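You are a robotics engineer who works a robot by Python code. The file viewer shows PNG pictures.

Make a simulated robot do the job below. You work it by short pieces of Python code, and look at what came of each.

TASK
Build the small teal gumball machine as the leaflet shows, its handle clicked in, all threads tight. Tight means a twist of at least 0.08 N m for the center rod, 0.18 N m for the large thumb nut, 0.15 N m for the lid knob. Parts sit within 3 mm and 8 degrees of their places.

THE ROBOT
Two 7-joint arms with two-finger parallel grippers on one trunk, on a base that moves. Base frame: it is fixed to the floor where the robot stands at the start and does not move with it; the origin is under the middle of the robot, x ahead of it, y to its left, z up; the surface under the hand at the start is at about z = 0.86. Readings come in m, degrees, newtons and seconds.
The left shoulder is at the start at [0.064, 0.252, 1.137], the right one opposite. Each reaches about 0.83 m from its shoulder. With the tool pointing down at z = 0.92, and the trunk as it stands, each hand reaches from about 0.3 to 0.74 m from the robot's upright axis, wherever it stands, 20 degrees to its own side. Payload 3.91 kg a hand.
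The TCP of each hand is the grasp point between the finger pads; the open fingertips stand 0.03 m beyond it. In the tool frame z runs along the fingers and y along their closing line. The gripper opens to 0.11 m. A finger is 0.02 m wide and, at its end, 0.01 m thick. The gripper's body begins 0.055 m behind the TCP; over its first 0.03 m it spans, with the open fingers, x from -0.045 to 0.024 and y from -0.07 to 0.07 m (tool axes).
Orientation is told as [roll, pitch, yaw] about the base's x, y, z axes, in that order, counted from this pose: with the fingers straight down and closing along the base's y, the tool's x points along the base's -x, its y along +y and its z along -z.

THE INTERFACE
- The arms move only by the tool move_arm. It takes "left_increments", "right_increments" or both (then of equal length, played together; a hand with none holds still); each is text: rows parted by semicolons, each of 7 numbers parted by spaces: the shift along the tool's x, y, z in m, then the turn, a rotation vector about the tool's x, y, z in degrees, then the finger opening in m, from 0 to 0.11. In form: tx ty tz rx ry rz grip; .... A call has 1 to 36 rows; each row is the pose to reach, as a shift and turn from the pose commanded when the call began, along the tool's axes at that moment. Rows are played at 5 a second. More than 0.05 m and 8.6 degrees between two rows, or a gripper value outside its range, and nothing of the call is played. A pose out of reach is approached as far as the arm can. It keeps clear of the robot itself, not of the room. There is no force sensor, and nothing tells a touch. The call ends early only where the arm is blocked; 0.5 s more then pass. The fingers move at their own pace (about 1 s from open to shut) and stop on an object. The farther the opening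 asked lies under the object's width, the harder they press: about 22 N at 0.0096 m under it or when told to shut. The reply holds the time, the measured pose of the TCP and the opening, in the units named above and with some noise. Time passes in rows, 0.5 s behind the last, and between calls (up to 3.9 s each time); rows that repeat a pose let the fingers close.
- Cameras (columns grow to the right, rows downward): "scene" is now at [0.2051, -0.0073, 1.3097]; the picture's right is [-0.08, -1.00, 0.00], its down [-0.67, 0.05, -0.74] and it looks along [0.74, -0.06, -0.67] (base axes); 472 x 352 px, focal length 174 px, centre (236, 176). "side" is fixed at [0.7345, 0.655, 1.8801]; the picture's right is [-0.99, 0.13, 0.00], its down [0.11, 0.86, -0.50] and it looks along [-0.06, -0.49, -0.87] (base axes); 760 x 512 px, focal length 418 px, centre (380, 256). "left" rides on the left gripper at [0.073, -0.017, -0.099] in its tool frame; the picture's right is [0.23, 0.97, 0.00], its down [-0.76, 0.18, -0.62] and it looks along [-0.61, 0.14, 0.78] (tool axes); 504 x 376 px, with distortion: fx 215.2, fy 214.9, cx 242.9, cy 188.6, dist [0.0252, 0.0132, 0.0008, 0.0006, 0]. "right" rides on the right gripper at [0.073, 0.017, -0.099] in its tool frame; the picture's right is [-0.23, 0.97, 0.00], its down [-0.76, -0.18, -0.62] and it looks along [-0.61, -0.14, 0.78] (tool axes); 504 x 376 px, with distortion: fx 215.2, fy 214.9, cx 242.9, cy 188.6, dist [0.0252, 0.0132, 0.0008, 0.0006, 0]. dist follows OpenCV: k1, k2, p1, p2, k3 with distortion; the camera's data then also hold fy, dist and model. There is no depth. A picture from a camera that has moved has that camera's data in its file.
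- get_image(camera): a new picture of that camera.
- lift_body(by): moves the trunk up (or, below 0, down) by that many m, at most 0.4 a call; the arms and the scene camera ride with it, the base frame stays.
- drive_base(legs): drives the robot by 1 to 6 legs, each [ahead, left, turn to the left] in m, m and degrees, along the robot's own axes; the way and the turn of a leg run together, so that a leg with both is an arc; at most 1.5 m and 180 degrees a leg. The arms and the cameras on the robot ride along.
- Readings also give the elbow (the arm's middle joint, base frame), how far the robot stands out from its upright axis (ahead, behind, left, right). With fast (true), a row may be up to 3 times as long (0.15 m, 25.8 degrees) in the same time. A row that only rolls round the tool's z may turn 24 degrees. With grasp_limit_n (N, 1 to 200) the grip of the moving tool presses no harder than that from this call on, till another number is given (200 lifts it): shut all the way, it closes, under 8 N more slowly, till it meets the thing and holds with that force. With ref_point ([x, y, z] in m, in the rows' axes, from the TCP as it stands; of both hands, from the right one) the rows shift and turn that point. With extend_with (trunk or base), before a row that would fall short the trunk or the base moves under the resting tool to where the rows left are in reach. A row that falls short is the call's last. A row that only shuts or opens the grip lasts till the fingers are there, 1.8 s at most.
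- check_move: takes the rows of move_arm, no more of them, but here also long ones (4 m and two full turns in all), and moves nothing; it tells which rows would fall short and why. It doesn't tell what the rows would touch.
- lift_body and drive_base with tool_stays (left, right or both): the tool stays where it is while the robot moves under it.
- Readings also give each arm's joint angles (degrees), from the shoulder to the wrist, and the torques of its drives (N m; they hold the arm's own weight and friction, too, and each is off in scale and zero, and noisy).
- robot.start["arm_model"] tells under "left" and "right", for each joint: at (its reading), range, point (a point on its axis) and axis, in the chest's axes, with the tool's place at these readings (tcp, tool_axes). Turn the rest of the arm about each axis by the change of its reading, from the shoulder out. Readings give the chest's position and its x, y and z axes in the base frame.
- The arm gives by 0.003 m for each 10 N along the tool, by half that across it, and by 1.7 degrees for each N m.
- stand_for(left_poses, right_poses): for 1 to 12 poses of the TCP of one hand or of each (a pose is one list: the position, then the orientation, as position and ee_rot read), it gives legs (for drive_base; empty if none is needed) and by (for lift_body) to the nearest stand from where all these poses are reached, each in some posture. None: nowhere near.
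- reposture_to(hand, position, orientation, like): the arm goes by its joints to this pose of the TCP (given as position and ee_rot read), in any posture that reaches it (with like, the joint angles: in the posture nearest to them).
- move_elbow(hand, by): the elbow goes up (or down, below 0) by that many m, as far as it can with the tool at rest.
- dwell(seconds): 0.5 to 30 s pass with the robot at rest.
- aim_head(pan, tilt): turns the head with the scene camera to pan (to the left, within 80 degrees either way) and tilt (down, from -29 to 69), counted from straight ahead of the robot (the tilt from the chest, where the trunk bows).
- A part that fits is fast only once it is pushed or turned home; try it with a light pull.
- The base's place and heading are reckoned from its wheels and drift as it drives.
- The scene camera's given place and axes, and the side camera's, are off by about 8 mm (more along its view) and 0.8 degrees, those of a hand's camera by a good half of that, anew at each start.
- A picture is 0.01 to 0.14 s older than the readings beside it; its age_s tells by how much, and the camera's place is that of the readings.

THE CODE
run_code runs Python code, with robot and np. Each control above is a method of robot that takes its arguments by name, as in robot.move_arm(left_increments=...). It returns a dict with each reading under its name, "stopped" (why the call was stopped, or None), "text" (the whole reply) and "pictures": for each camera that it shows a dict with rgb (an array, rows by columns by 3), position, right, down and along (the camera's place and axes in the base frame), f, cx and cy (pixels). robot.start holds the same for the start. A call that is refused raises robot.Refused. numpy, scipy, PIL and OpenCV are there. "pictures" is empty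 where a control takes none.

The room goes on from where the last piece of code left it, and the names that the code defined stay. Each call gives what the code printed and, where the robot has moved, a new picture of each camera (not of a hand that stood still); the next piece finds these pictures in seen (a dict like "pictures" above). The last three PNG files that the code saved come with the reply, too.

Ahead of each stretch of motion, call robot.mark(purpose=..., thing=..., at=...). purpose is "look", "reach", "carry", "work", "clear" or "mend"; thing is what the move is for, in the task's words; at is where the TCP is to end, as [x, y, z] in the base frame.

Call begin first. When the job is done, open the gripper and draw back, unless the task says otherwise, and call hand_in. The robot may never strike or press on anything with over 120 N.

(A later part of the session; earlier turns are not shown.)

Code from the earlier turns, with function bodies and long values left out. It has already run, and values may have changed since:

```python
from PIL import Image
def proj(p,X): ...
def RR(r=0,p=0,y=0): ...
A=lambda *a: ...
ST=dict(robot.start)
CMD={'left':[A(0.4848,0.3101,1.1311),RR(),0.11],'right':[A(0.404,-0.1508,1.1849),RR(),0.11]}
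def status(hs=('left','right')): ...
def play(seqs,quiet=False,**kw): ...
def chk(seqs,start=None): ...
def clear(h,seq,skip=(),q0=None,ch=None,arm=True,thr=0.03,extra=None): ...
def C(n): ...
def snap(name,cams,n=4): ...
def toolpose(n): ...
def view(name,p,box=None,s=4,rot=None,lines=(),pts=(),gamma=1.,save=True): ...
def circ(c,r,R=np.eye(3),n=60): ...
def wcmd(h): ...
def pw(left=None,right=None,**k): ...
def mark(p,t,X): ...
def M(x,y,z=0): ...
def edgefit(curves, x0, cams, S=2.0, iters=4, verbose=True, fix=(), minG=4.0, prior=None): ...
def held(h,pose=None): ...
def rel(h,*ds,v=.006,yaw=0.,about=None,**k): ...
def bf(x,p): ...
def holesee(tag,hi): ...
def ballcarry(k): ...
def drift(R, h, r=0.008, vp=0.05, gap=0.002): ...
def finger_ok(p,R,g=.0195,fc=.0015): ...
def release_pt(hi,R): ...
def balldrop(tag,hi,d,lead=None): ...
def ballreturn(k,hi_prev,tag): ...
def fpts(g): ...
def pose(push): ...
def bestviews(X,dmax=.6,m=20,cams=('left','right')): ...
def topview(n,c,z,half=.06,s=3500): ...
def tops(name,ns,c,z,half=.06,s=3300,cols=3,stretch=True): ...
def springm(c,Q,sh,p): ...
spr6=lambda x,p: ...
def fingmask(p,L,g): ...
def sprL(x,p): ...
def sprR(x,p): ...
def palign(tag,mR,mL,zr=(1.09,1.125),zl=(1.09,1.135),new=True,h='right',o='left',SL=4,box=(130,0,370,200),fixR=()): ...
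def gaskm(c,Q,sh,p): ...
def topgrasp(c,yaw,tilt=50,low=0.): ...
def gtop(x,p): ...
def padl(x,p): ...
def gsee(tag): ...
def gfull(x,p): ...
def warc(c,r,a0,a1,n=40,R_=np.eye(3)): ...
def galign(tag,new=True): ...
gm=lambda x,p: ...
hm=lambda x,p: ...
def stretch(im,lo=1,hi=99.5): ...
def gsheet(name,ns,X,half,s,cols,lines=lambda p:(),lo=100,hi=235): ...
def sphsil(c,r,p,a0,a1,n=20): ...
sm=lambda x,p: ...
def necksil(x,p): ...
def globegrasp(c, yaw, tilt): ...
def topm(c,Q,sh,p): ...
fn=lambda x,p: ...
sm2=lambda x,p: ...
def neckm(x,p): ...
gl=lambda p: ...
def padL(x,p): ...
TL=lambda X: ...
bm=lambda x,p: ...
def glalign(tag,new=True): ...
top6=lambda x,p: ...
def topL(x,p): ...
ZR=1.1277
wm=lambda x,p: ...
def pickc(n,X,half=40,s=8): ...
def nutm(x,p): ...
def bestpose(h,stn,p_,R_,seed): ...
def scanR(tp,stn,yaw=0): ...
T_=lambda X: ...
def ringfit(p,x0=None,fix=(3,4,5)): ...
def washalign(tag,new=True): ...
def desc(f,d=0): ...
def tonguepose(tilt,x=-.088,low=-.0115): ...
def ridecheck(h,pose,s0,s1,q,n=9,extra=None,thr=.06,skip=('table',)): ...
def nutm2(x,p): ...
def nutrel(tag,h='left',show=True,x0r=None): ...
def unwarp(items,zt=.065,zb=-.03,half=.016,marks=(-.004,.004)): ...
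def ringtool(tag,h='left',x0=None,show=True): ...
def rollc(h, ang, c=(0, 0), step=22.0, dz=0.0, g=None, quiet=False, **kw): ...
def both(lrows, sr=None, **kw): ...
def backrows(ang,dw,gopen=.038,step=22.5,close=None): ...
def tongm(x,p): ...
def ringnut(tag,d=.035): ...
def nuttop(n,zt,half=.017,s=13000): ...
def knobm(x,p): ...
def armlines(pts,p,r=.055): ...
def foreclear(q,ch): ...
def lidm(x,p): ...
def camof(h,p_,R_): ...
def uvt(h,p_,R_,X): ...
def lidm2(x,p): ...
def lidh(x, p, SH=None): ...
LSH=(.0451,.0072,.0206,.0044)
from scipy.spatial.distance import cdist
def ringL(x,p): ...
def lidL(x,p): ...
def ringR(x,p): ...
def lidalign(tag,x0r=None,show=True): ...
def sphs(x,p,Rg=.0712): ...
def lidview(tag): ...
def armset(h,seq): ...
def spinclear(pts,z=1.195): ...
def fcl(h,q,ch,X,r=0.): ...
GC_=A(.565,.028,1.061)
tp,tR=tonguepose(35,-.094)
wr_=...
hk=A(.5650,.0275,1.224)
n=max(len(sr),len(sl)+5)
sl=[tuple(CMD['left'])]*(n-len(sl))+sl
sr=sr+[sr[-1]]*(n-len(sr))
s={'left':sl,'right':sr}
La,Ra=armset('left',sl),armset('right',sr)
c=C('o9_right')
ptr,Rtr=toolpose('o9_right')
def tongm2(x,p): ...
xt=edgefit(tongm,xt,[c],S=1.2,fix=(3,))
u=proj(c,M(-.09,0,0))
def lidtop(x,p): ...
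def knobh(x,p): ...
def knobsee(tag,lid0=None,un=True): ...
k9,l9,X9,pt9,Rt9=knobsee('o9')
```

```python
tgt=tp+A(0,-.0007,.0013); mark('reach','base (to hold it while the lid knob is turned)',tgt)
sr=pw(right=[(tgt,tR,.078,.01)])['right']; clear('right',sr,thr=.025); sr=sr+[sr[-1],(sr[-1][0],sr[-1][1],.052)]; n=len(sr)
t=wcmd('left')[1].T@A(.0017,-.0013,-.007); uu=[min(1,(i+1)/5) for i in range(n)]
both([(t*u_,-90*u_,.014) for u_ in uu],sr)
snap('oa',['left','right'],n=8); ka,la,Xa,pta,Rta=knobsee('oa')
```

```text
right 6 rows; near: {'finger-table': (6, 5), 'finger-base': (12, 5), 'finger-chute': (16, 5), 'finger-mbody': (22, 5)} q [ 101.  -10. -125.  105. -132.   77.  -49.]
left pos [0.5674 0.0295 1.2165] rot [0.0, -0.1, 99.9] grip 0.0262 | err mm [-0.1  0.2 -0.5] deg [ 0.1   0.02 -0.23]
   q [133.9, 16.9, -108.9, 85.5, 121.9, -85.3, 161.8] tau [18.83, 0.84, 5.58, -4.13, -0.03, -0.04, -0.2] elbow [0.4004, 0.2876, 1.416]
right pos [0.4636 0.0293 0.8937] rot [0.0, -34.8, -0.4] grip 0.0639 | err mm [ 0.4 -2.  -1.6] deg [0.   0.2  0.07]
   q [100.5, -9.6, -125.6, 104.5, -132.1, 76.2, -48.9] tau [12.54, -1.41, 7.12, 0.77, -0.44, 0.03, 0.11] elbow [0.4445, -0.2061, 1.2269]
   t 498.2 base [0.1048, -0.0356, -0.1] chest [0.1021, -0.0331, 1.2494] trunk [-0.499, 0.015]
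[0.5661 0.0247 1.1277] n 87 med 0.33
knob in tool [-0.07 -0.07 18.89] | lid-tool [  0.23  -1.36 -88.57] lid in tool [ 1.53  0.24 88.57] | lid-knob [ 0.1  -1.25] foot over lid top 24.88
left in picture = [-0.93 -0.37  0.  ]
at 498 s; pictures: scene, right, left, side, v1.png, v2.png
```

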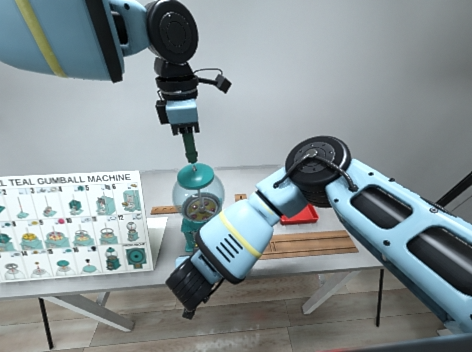

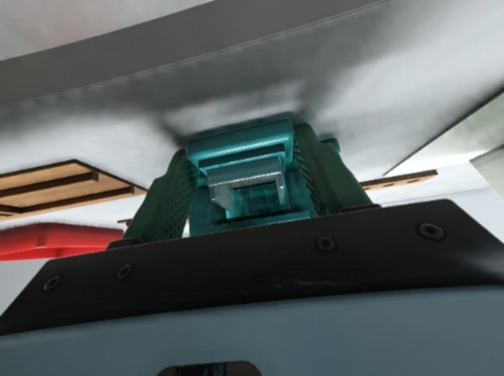

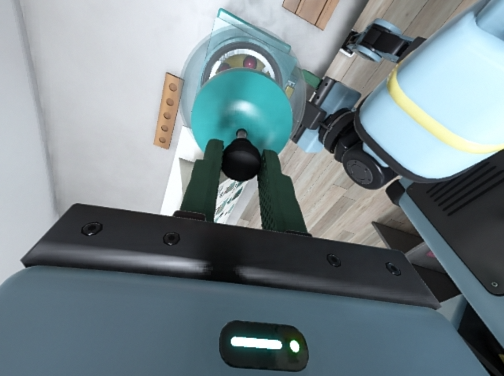

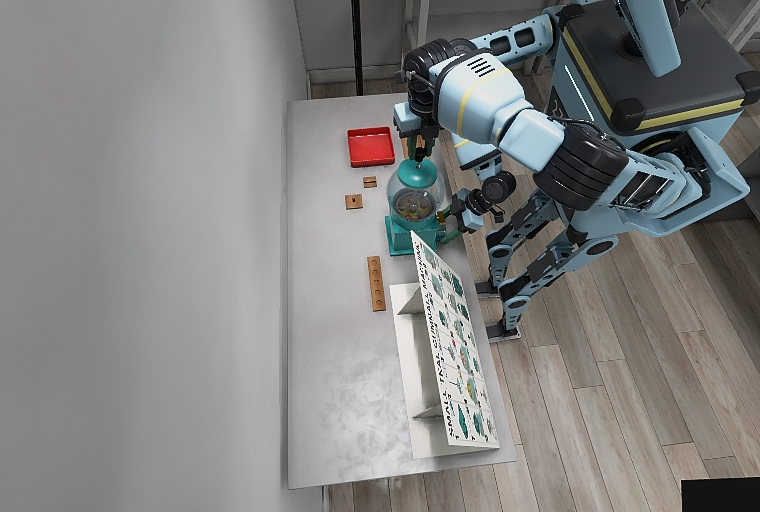

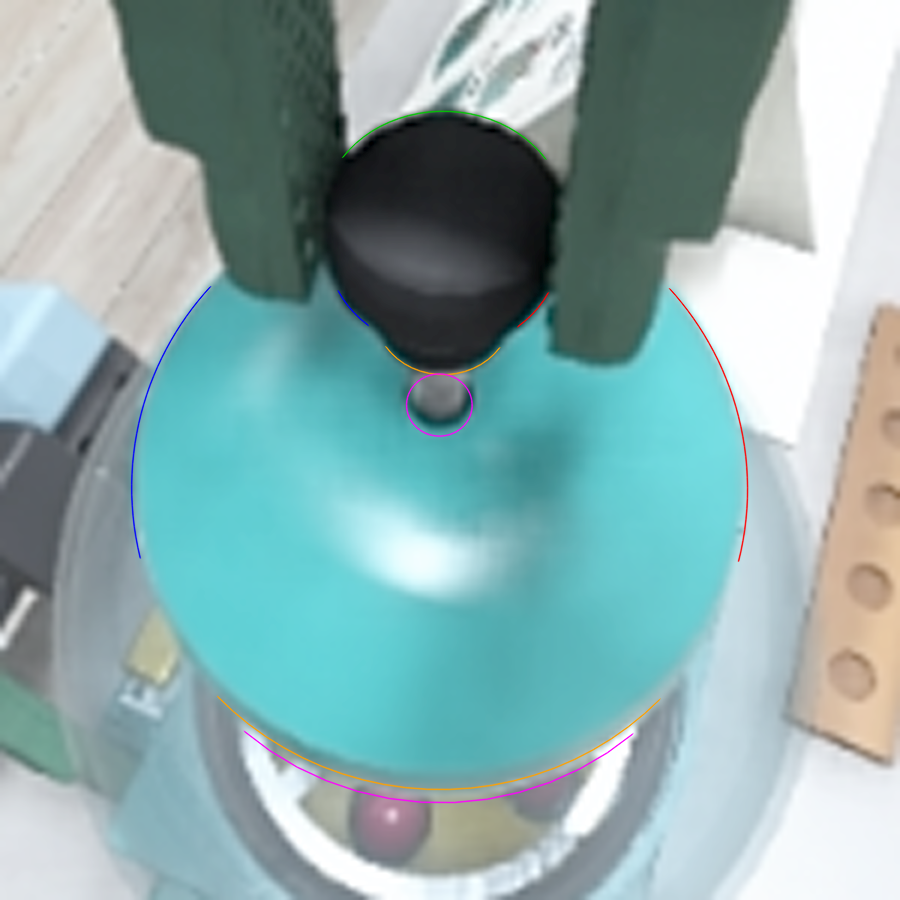

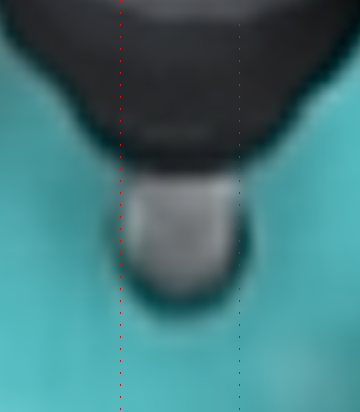

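```python
def tealpic(c):
    q=dict(c); im=c['rgb'].astype(float); t=np.clip((im[...,1]+im[...,2])/2-im[...,0],0,None)/(im[...,1]+20); q['rgb']=np.repeat(np.clip(t*400,0,255)[...,None],3,2).astype(np.float32); return q
def lidout(x,p):
    Rl,hr,ht,rh=LSH; c0=np.array(x[:3]); e=p['position']-c0; b=np.degrees(np.arctan2(e[1],e[0]))
    return [warc(c0+A(0,0,hr),x[3],b+72,b+122,30),warc(c0+A(0,0,hr),x[3],b-122,b-72,30),warc(c0,x[3],b-45,b+45,30)]
def lidsee(n,l0):
    c=C(n); q=tealpic(c); l=edgefit(lidout,np.r_[l0,.0451],[q],S=4,fix=(3,),verbose=False); l=edgefit(lidout,l,[q],S=1.5,fix=(3,)); return l
ims=[]
for n,l0,X_ in(('o9_left',l9,X9),('oa_left',la,Xa)):
    l=lidsee(n,l0); c=C(n); print(n,l,'lid-knob',np.round((l[:3]-X_)*1e3,2),'foot over lid top',round((X_[2]-.0242-l[2]-.0206)*1e3,2))
    u=proj(c,l[:3]+A(0,0,.0206)); ims.append(view('t',c,(u[0]-14,u[1]-12,u[0]+14,u[1]+16),s=18,rot=True,gamma=.7,lines=[circ(l[:3]+A(0,0,.0206),.0048)],save=False))
    if n=='oa_left': view('v1',c,(165,50,315,200),s=6,rot=True,gamma=.7,lines=lidout(l,c))
Image.fromarray(np.concatenate([i[:500,:500] for i in ims],1)).save('v2.png')
```

```text
[0.5657 0.0256 1.1249 0.0451] n 90 med 0.17
o9_left [0.5657 0.0256 1.1249 0.0451] lid-knob [  1.75  -1.93 -78.23] foot over lid top 33.43
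[0.5656 0.026  1.1262 0.0451] n 88 med 0.17
oa_left [0.5656 0.026  1.1262 0.0451] lid-knob [ -0.45   0.1  -71.11] foot over lid top 26.31
at 498 s; pictures: v1.png, v2.png
```

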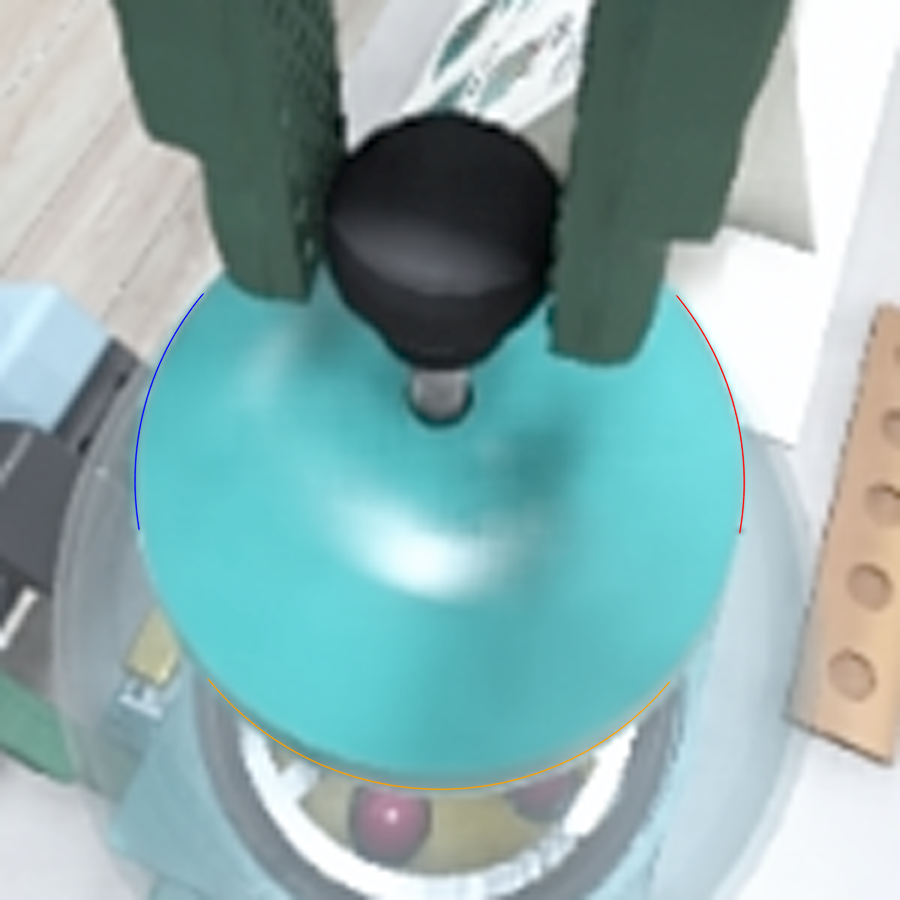

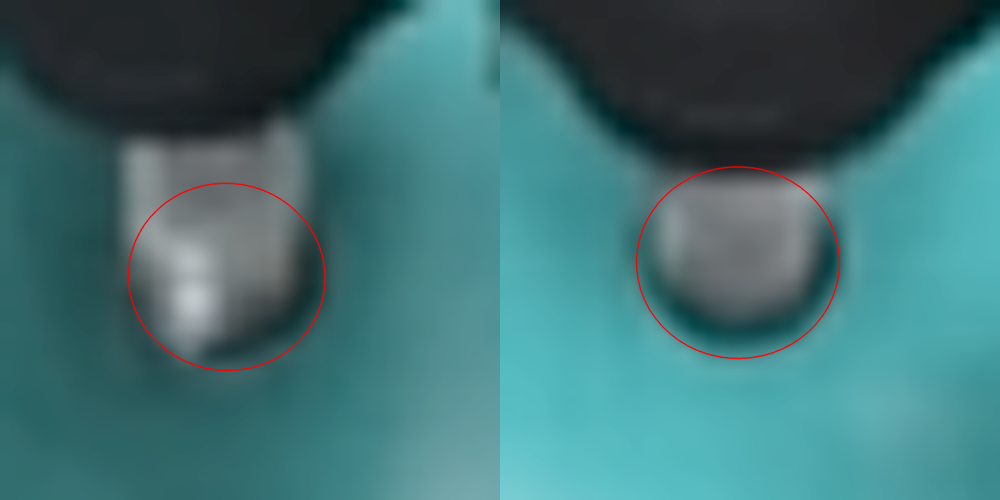

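```python
RL=A(0,.00054,0)
def knob2(tag,d,show=True):
    n=tag+'_left'; c=C(n); pt,Rt=toolpose(n); X,Q=held('left',(pt,Rt))
    k=edgefit(knobh,X,[c],S=1.5,fix=(2,),verbose=False); l=lidsee(n,pt+Rt@A(0,0,d))
    print('knob in tool',np.round(Rt.T@(k-pt)*1e3,2),'| lid in tool',np.round(Rt.T@(l[:3]-pt)*1e3,2),'| rod-knob',np.round((l[:3]+RL-X)[:2]*1e3,2),'rod-tool',np.round((l[:3]+RL-pt)[:2]*1e3,2),'foot over lid top',round((X[2]-.0242-l[2]-.0206)*1e3,2))
    if show: view('v1',c,(160,50,320,200),s=6,rot=True,gamma=.7,lines=lidout(l,c)+knobh(X,c))
    return l,pt,Rt
mark('carry','lid knob',wcmd('left')[0]+A(0,0,-.018))
rel('left',(-.0003,.0003,-.012),v=.004); snap('ob',['left'],n=8); l,pt,Rt=knob2('ob',.078)
```

```text
left pos [0.5671 0.0293 1.2043] rot [0.0, -0.1, 99.9] grip 0.0262 | err mm [-0.1 -0.3 -0.7] deg [ 0.1   0.02 -0.23]
   q [133.0, 17.2, -109.3, 86.7, 120.9, -84.1, 162.5] tau [19.34, 0.78, 5.7, -3.84, -0.06, 0.02, -0.14] elbow [0.4013, 0.2882, 1.4114]
   t 499.6 base [0.1048, -0.0356, -0.1] chest [0.1022, -0.0332, 1.2494] trunk [-0.499, 0.015]
[0.565  0.0268 1.1249 0.0451] n 89 med 0.18
knob in tool [-0.07 -0.08 18.89] | lid in tool [ 0.48  0.82 78.12] | rod-knob [-0.72  0.18] rod-tool [-0.6   0.07] foot over lid top 14.43
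at 500 s; pictures: scene, left, side, v1.png
```

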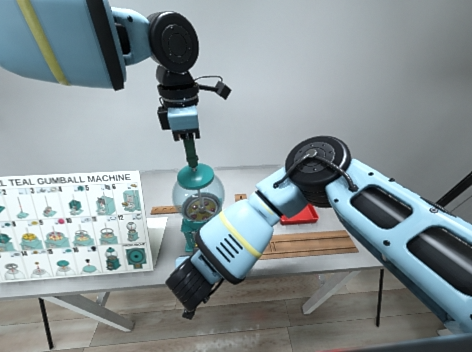

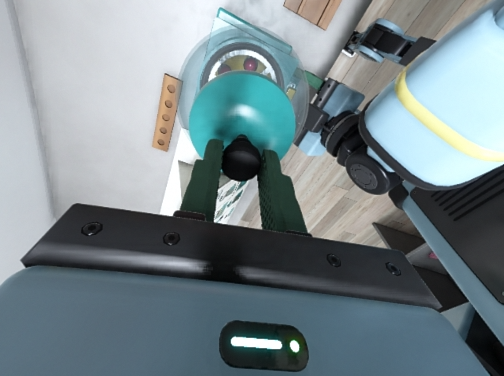

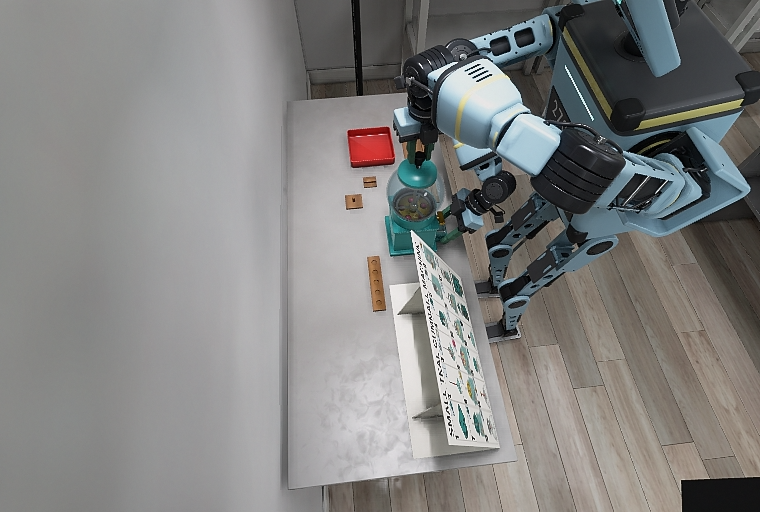

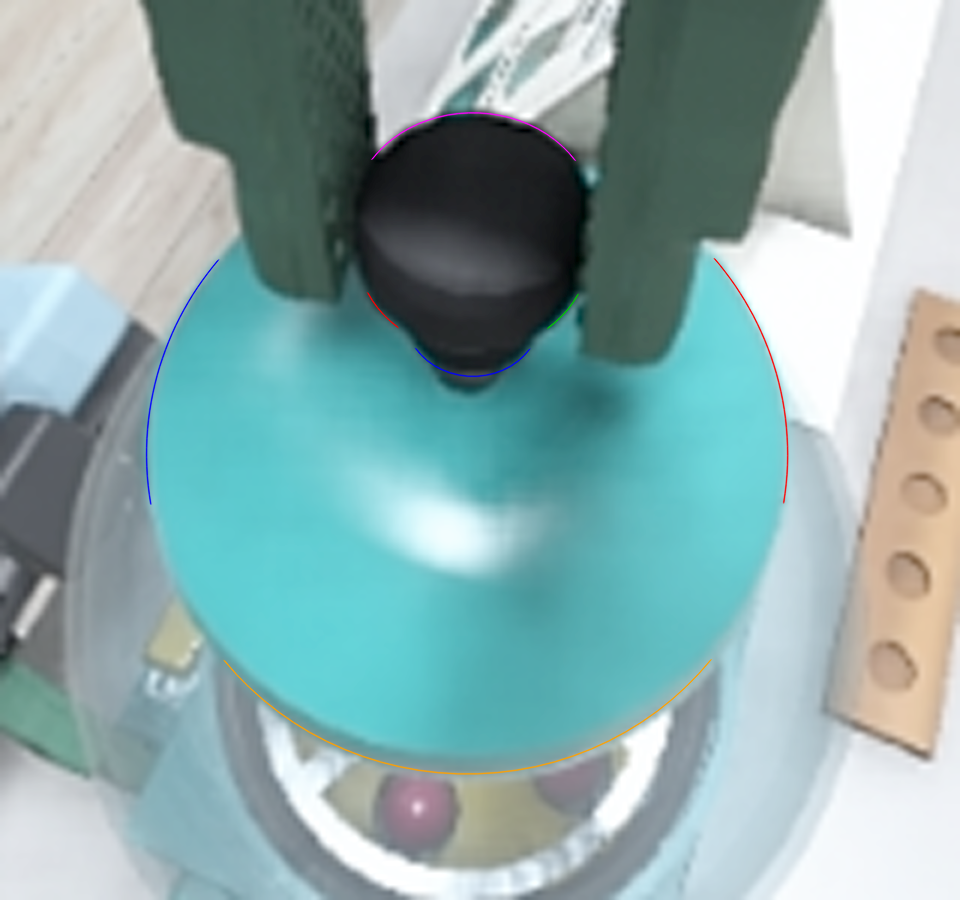

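```python
rel('left',(-.0006,0,0),(-.0006,0,-.007),v=.002); snap('oc',['left'],n=8); l,pt,Rt=knob2('oc',.072)
```

```text
left pos [0.5675 0.0288 1.1968] rot [0.0, -0.1, 99.8] grip 0.0262 | err mm [ 0.9 -0.8 -1.2] deg [ 0.1   0.02 -0.33]
   q [134.4, 17.1, -111.0, 87.7, 121.8, -82.5, 162.4] tau [20.12, 1.64, 6.46, -4.9, -0.23, -0.06, -0.21] elbow [0.4014, 0.2878, 1.4113]
   t 500.9 base [0.1048, -0.0356, -0.1] chest [0.1025, -0.0334, 1.2475] trunk [-0.499, 0.015]
[0.5658 0.0257 1.1258 0.0451] n 84 med 0.19
knob in tool [-0.07 -0.09 18.89] | lid in tool [ 0.5  -0.3  69.64] | rod-knob [0.2  0.38] rod-tool [0.25 0.29] foot over lid top 5.96
at 501 s; pictures: scene, left, side, v1.png
```

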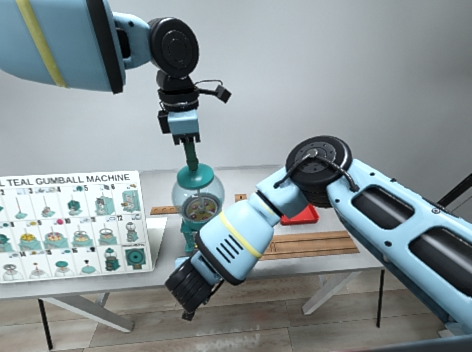

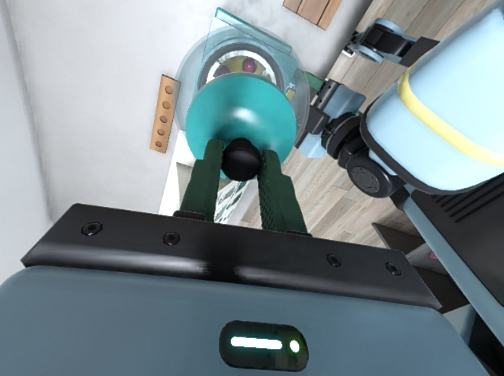

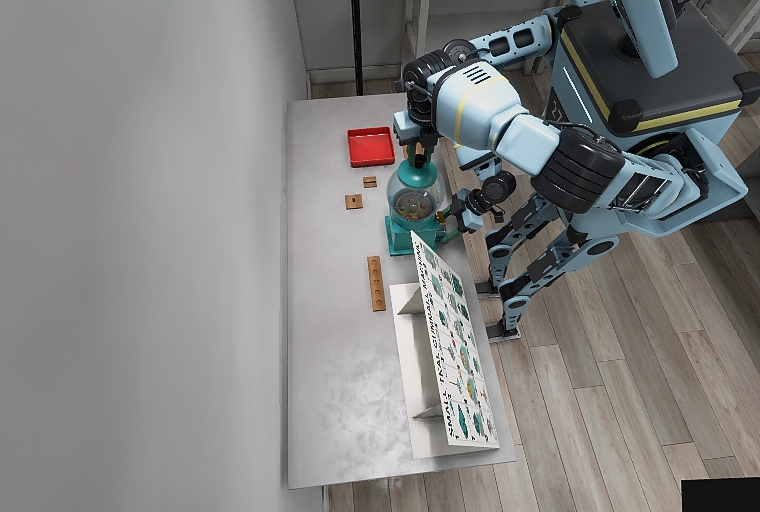

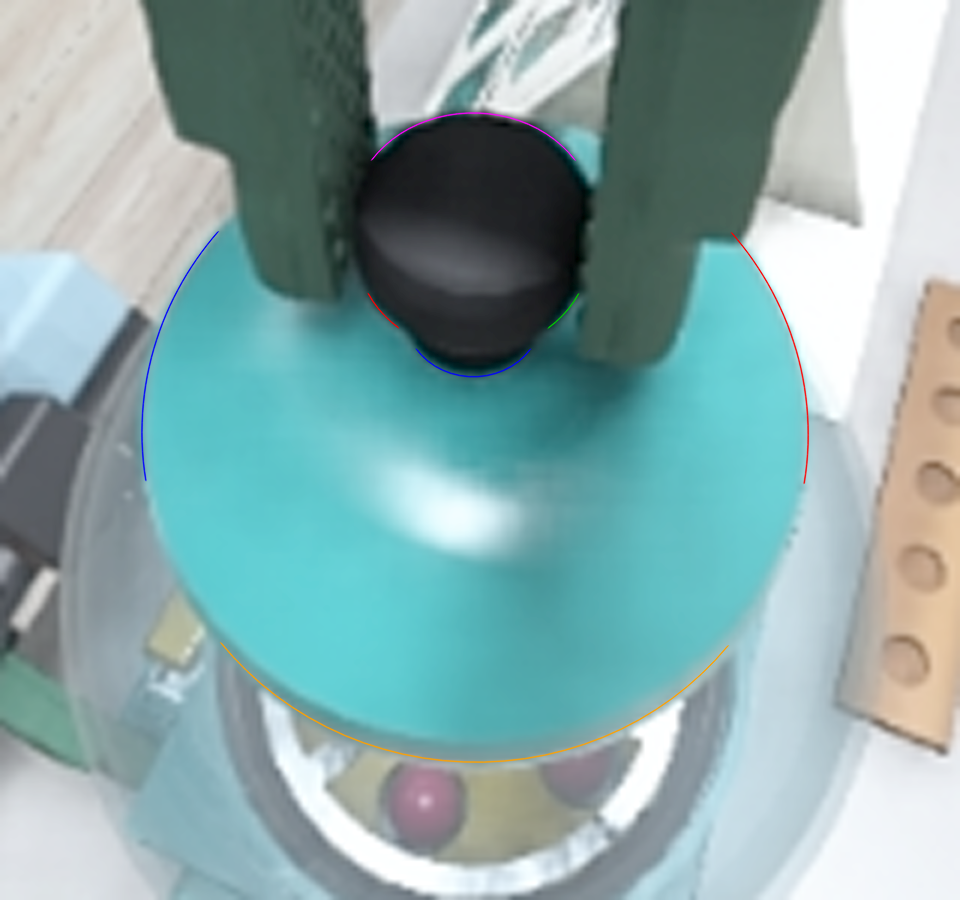

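```python
rel('left',(0,0,-.0035),v=.002); snap('od',['left'],n=8); l,pt,Rt=knob2('od',.068)
```

```text
left pos [0.5671 0.0291 1.1969] rot [-0.1, 0.1, 100.0] grip 0.0262 | err mm [ 0.5 -0.5  2.4] deg [-0.08 -0.12 -0.13]
   q [134.2, 17.2, -110.9, 87.9, 121.6, -82.3, 162.5] tau [17.2, 0.44, 4.44, -3.33, -0.17, -0.17, -0.19] elbow [0.4014, 0.2878, 1.4113]
   t 501.8 base [0.1048, -0.0356, -0.1] chest [0.1026, -0.0348, 1.2477] trunk [-0.499, 0.015]
[0.5644 0.0258 1.1264 0.0451] n 84 med 0.18
knob in tool [-0.02 -0.08 18.88] | lid in tool [ 0.58 -0.39 69.64] | rod-knob [0.38 0.13] rod-tool [ 0.46 -0.03] foot over lid top 5.96
at 502 s; pictures: scene, side, v1.png
```

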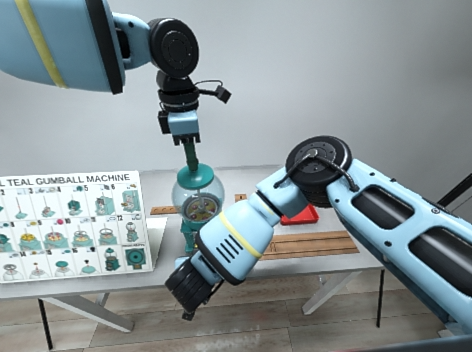

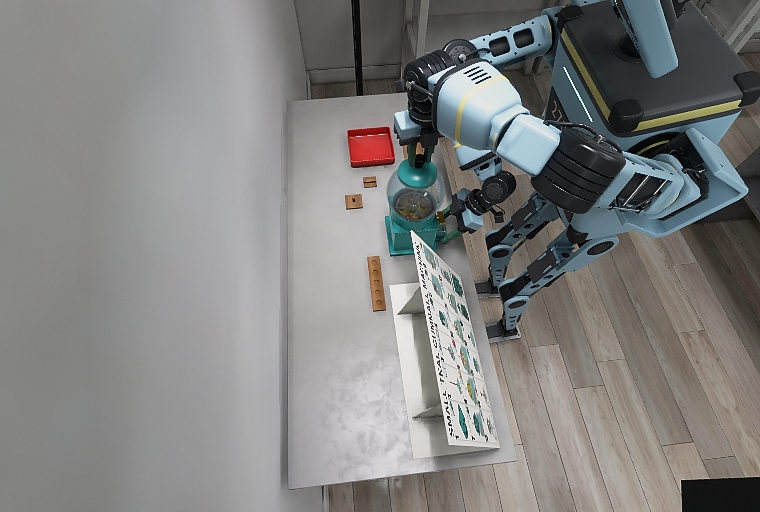

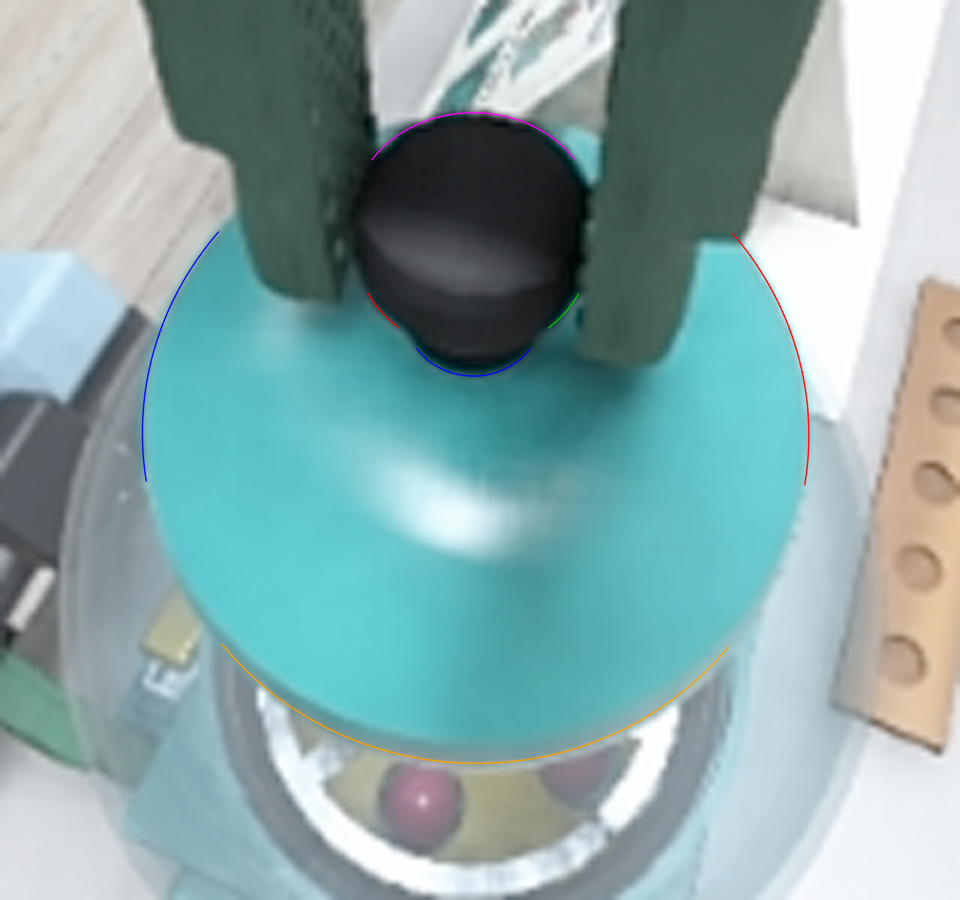

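```python
mark('work','lid knob',wcmd('left')[0]+A(0,0,-.003))
rollc('left',330,c=(0,0),step=20)
snap('oe',['left'],n=8); l,pt,Rt=knob2('oe',.068); status(['right'])
```

```text
left pos [0.5667 0.0298 1.1952] rot [0.0, -0.2, 130.2] grip 0.0262 | err mm [0.1 0.2 0.7] deg [0.15 0.13 0.07]
   q [111.2, 19.0, -80.8, 87.1, 99.6, -103.0, -159.9] tau [18.07, -0.91, 5.65, -1.16, -0.18, 0.03, -0.17] elbow [0.437, 0.3008, 1.3107]
   t 505.8 base [0.1048, -0.0356, -0.1] chest [0.0994, -0.0328, 1.251] trunk [-0.499, 0.015]
[0.566  0.0266 1.128  0.0451] n 89 med 0.19
knob in tool [-0.11 -0.05 18.89] | lid in tool [ 0.95  0.28 67.04] | rod-knob [ 0.32 -0.13] rod-tool [ 0.49 -0.15] foot over lid top 3.36
right pos [0.4635 0.0293 0.8937] rot [0.0, -35.0, -0.4] grip 0.0639 | err mm [ 0.3 -2.  -1.6] deg [ 0.   -0.    0.07]
   q [100.1, -9.6, -125.8, 104.1, -132.2, 76.0, -49.0] tau [11.66, -1.83, 7.36, 1.99, -0.07, -0.49, 0.09] elbow [0.445, -0.2018, 1.2275]
   t 505.8 base [0.1048, -0.0356, -0.1] chest [0.0994, -0.0328, 1.251] trunk [-0.499, 0.015]
at 506 s; pictures: scene, left, side, v1.png
```

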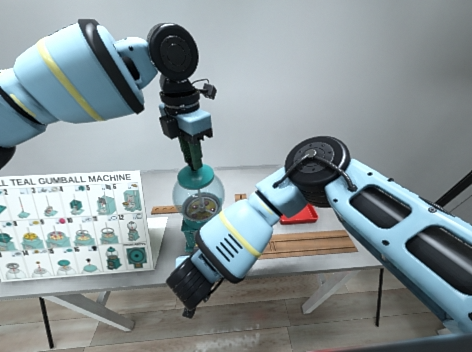

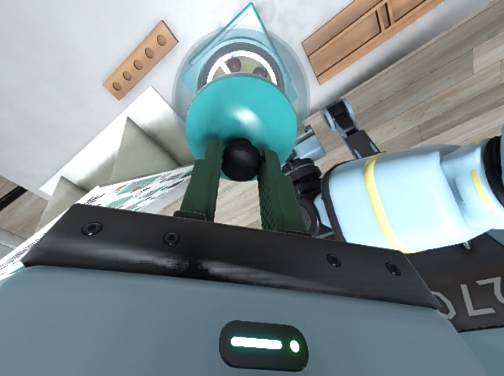

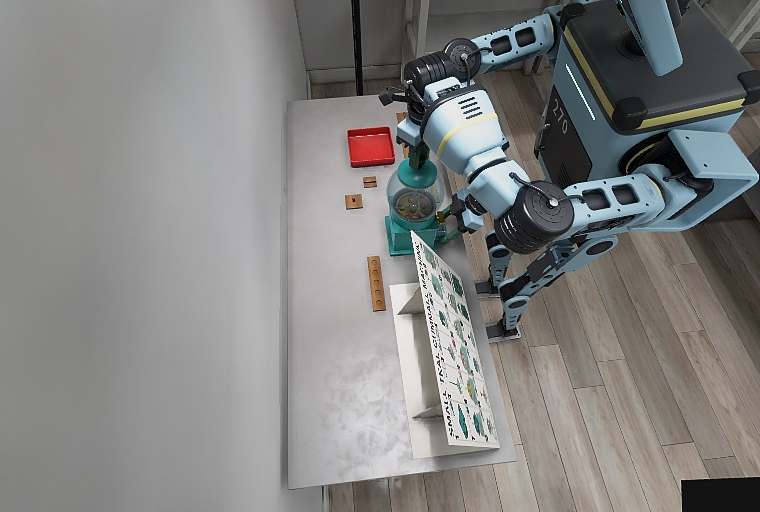

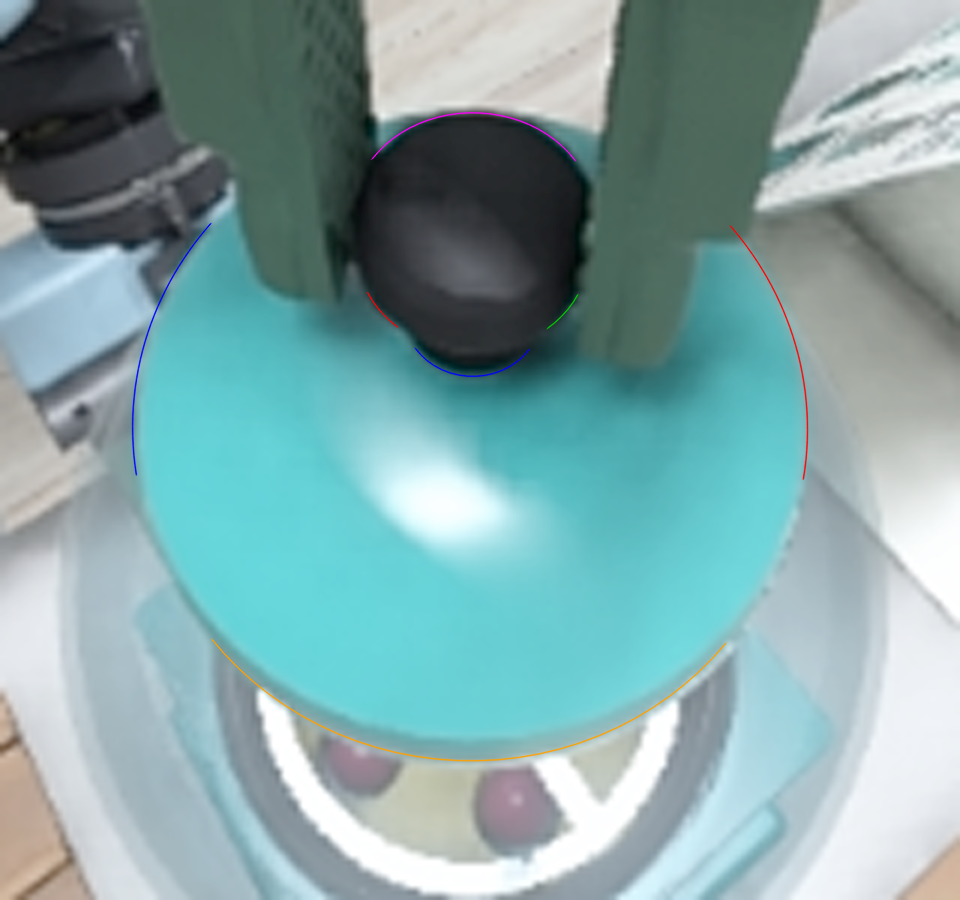

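```python
both(backrows(-330,(.0003,0,.0012),gopen=.038,close=.014))
snap('of',['left'],n=6); l,pt,Rt=knob2('of',.067,show=False)
rollc('left',330,c=(0,0),step=22,dz=.0013)
snap('og',['left'],n=8); l,pt,Rt=knob2('og',.066)
```

```text
left pos [0.5666 0.0295 1.1953] rot [-0.2, 0.0, 99.9] grip 0.0262 | err mm [-0.3 -0.1 -0.4] deg [ 0.03 -0.2  -0.23]
   q [132.3, 17.2, -110.0, 87.4, 120.4, -82.9, 162.9] tau [19.06, 0.41, 5.69, -3.88, -0.06, 0.0, -0.22] elbow [0.4025, 0.2894, 1.4063]
   t 510.2 base [0.1048, -0.0356, -0.1] chest [0.1014, -0.0335, 1.2502] trunk [-0.499, 0.015]
[0.5648 0.0257 1.1262 0.0451] n 83 med 0.2
knob in tool [-0.25 -0.07 18.89] | lid in tool [ 0.36 -0.01 68.69] | rod-knob [0.13 0.43] rod-tool [0.28 0.33] foot over lid top 5.0
left pos [0.5679 0.029  1.193 ] rot [0.0, 0.0, 129.7] grip 0.0262 | err mm [ 1.  -0.6 -1.4] deg [ 0.    0.   -0.43]
   q [111.1, 19.2, -80.9, 87.4, 99.5, -102.7, -160.3] tau [18.87, 0.64, 5.79, -1.3, -0.24, -0.51, -0.19] elbow [0.4357, 0.3009, 1.3093]
   t 513.8 base [0.1048, -0.0356, -0.1] chest [0.0995, -0.0348, 1.2515] trunk [-0.499, 0.015]
[0.5655 0.0249 1.1277 0.0451] n 87 med 0.18
knob in tool [-0.19 -0.05 18.89] | lid in tool [ 0.63  0.31 66.14] | rod-knob [0.06 0.  ] rod-tool [ 0.22 -0.05] foot over lid top 2.45
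at 514 s; pictures: scene, side, v1.png
```

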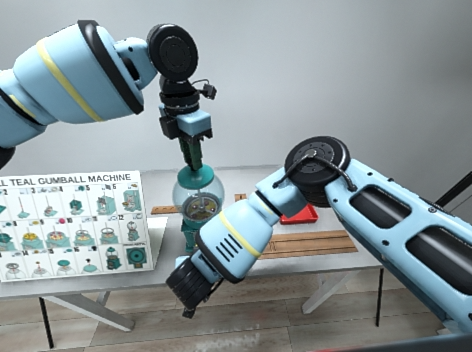

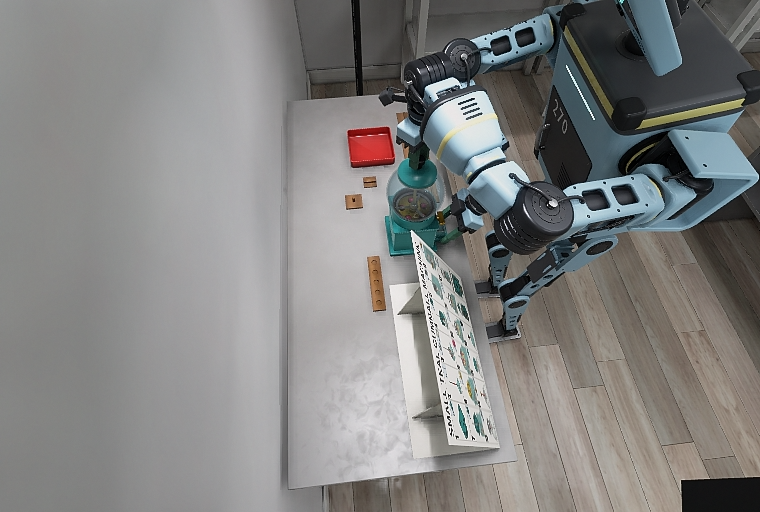

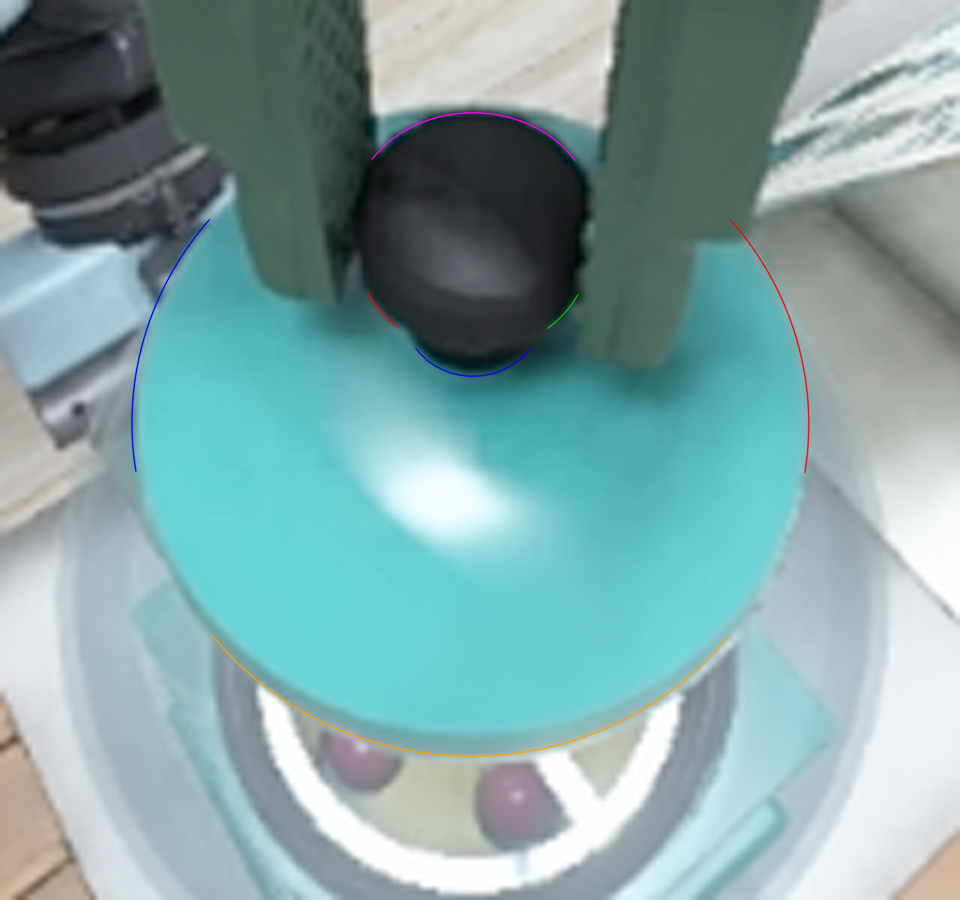

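```python
both(backrows(-330,(0,0,0),gopen=.037,close=.014))
rollc('left',330,c=(0,0),step=22,dz=.0011)
snap('oh',['left'],n=8); l,pt,Rt=knob2('oh',.065)
```

```text
left pos [0.5677 0.0294 1.1928] rot [0.1, -0.1, 100.1] grip 0.0262 | err mm [ 0.8 -0.2 -1.6] deg [ 0.08  0.12 -0.03]
   q [131.1, 17.4, -109.1, 87.2, 119.7, -83.5, 163.1] tau [18.98, 0.12, 6.04, -4.4, -0.09, 0.0, -0.21] elbow [0.4034, 0.2912, 1.4045]
   t 518.2 base [0.1048, -0.0356, -0.1] chest [0.0996, -0.0345, 1.2517] trunk [-0.499, 0.015]
left pos [0.5662 0.0296 1.1926] rot [0.1, 0.0, 129.9] grip 0.0262 | err mm [-0.7 -0.  -0.7] deg [-0.06  0.08 -0.23]
   q [110.1, 19.1, -79.8, 87.4, 98.7, -103.6, -159.9] tau [20.45, -1.09, 7.0, -1.4, -0.13, 0.09, -0.19] elbow [0.439, 0.2986, 1.306]
   t 521.8 base [0.1048, -0.0356, -0.1] chest [0.0995, -0.0345, 1.2517] trunk [-0.499, 0.015]
[0.5662 0.0241 1.1288 0.0451] n 87 med 0.22
knob in tool [ 0.34 -0.04 18.89] | lid in tool [ 1.37  0.25 64.44] | rod-knob [ 0.42 -0.68] rod-tool [ 0.52 -0.79] foot over lid top 0.75
at 522 s; pictures: scene, side, v1.png
```

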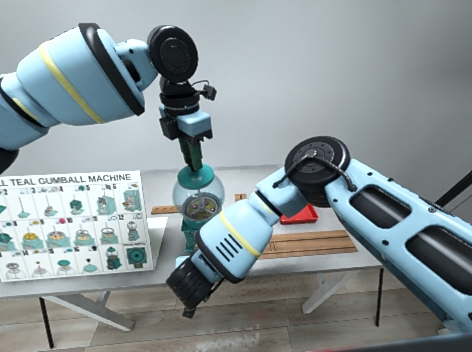

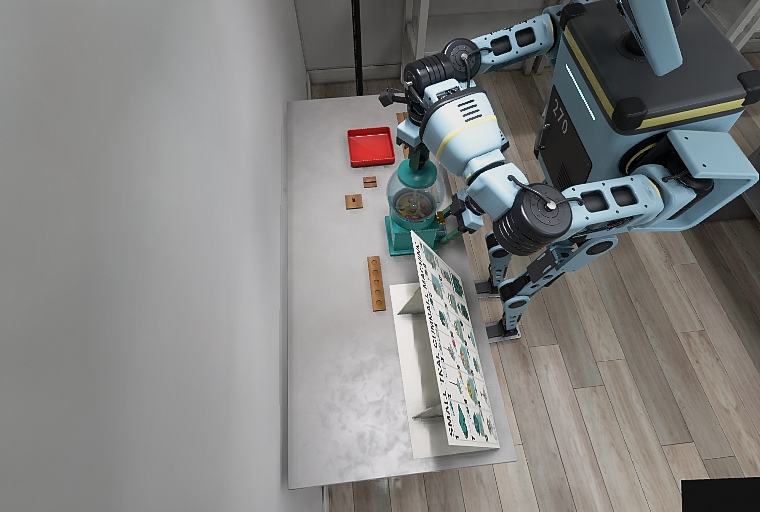

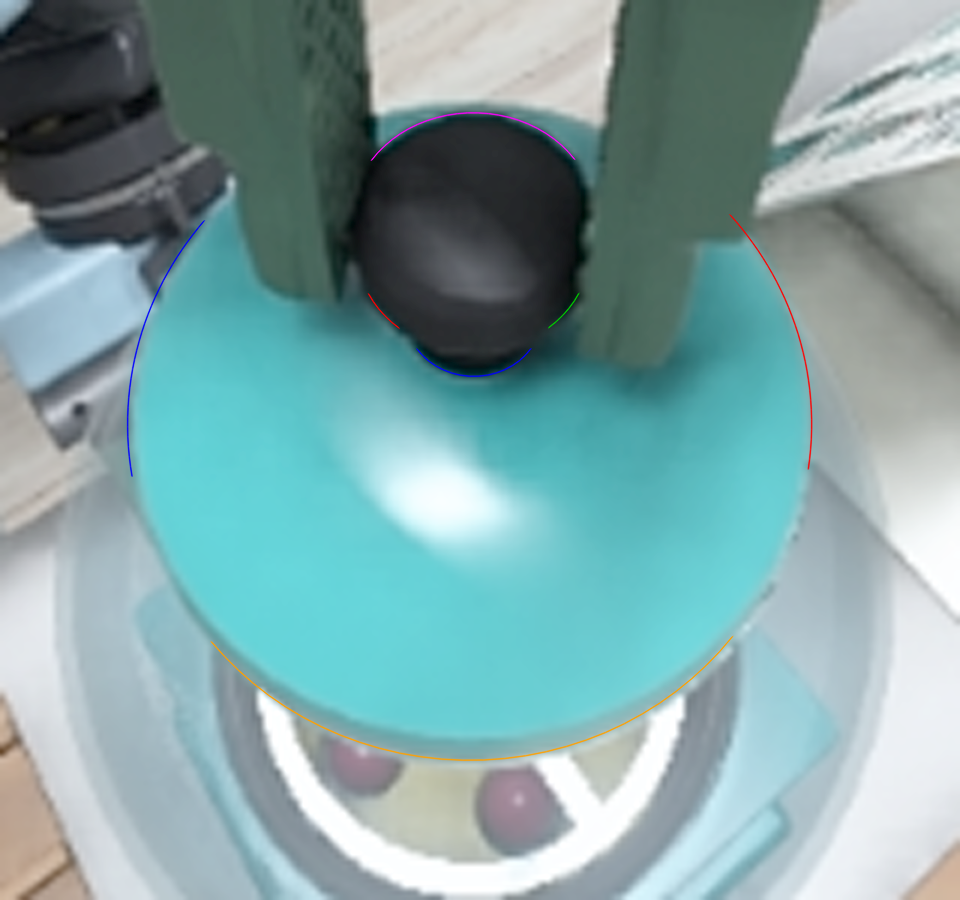

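```python
both(backrows(-330,(.0002,-.0002,0),gopen=.037,close=.014))
rollc('left',200,c=(0,0),step=21,dz=.0007)
snap('oi',['left'],n=8); l,pt,Rt=knob2('oi',.064)
```

```text
left pos [0.5673 0.0287 1.1935] rot [0.0, -0.3, 100.2] grip 0.0262 | err mm [ 0.2 -0.7  0.2] deg [0.3  0.05 0.07]
   q [130.6, 17.3, -108.8, 87.3, 119.1, -83.7, 163.6] tau [19.07, 0.03, 6.15, -3.98, -0.08, 0.08, -0.2] elbow [0.4073, 0.2893, 1.4019]
   t 526.2 base [0.1048, -0.0356, -0.1] chest [0.0993, -0.0345, 1.2519] trunk [-0.499, 0.015]
left pos [0.5674 0.0301 1.1909] rot [0.0, -0.1, -100.0] grip 0.0262 | err mm [ 0.3  0.7 -1.7] deg [-0.1   0.02 -0.13]
   q [115.8, 19.8, -87.9, 87.6, 104.1, -97.7, -31.0] tau [20.29, -0.76, 6.95, -2.27, -0.19, -0.02, -0.19] elbow [0.4304, 0.3042, 1.3323]
   t 528.8 base [0.1049, -0.0356, -0.1] chest [0.0997, -0.0346, 1.2515] trunk [-0.499, 0.015]
[0.5658 0.0264 1.1272 0.0451] n 86 med 0.18
knob in tool [-0.57  0.01 18.89] | lid in tool [-0.1   0.31 64.68] | rod-knob [0.2 0.1] rod-tool [0.12 0.22] foot over lid top 0.99
at 529 s; pictures: scene, left, side, v1.png
```

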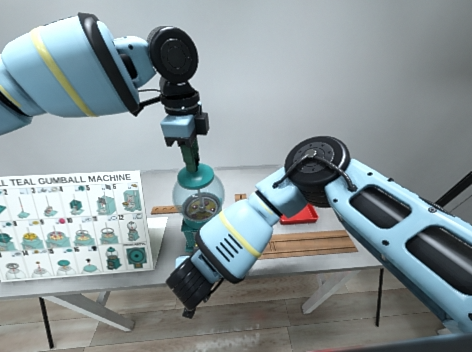

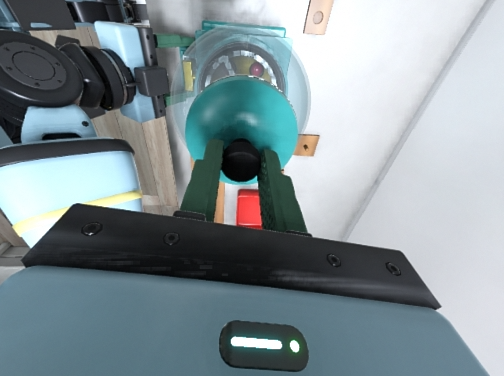

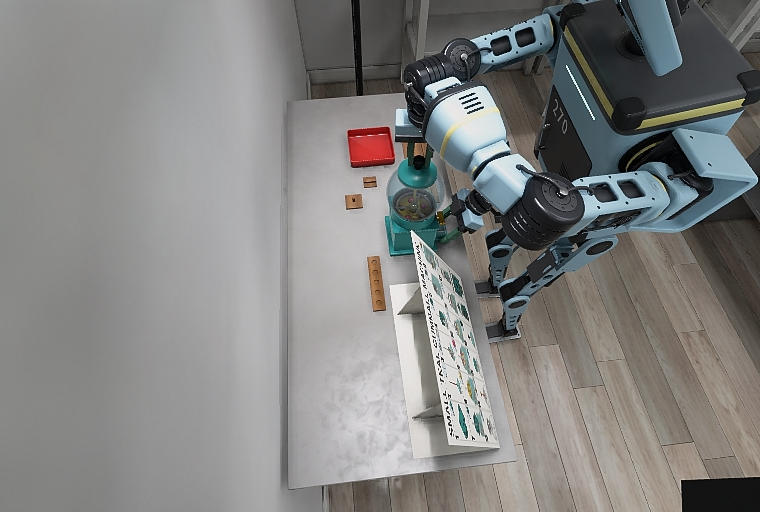

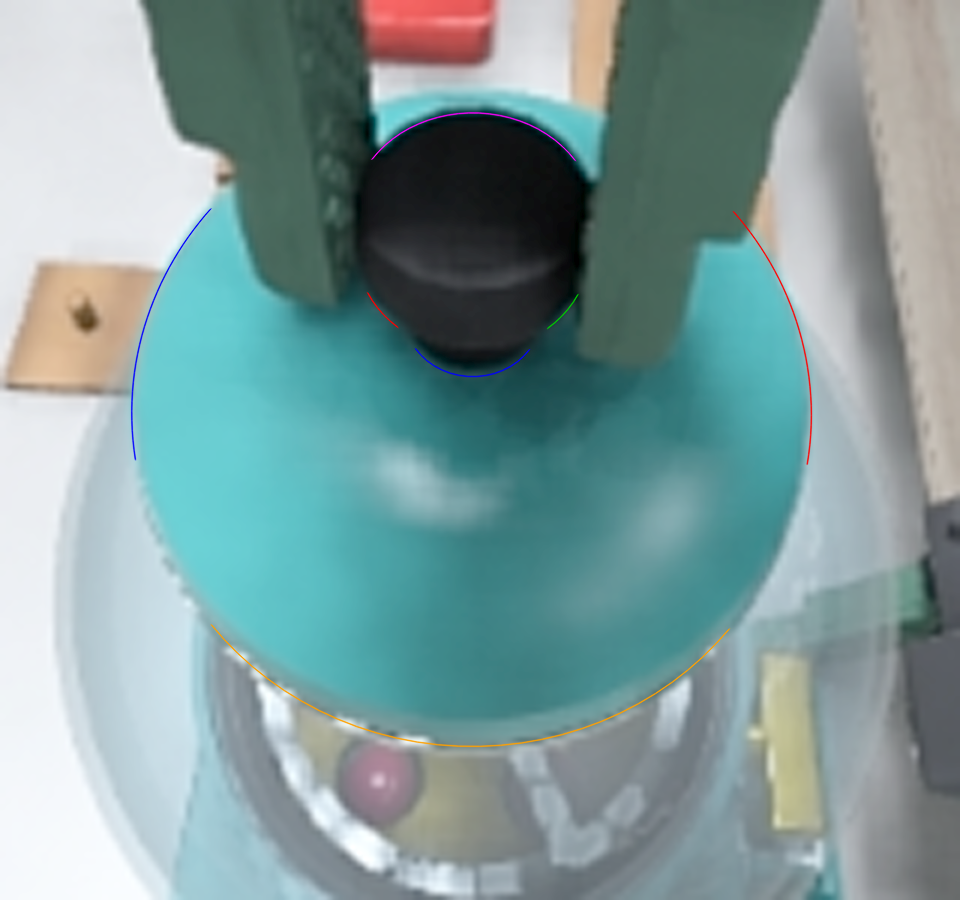

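```python
rollc('left',130,c=(0,0),step=20,dz=.0005)
snap('oj',['left'],n=8); l,pt,Rt=knob2('oj',.063)
```

```text
left pos [0.5672 0.0286 1.1901] rot [0.0, -0.1, 129.9] grip 0.0262 | err mm [ 0.1 -0.8 -2. ] deg [ 0.08  0.06 -0.23]
   q [110.7, 19.1, -80.8, 87.5, 99.1, -102.9, -159.9] tau [20.17, -0.53, 6.68, -1.53, -0.15, 0.08, -0.2] elbow [0.4364, 0.3008, 1.309]
   t 530.7 base [0.1048, -0.0356, -0.1] chest [0.0997, -0.0346, 1.2514] trunk [-0.499, 0.015]
[0.5655 0.0256 1.1275 0.0451] n 86 med 0.23
knob in tool [-0.59 -0.   18.89] | lid in tool [ 0.76  0.35 63.03] | rod-knob [ 0.08 -0.02] rod-tool [ 0.23 -0.03] foot over lid top -0.65
at 531 s; pictures: scene, left, side, v1.png
```

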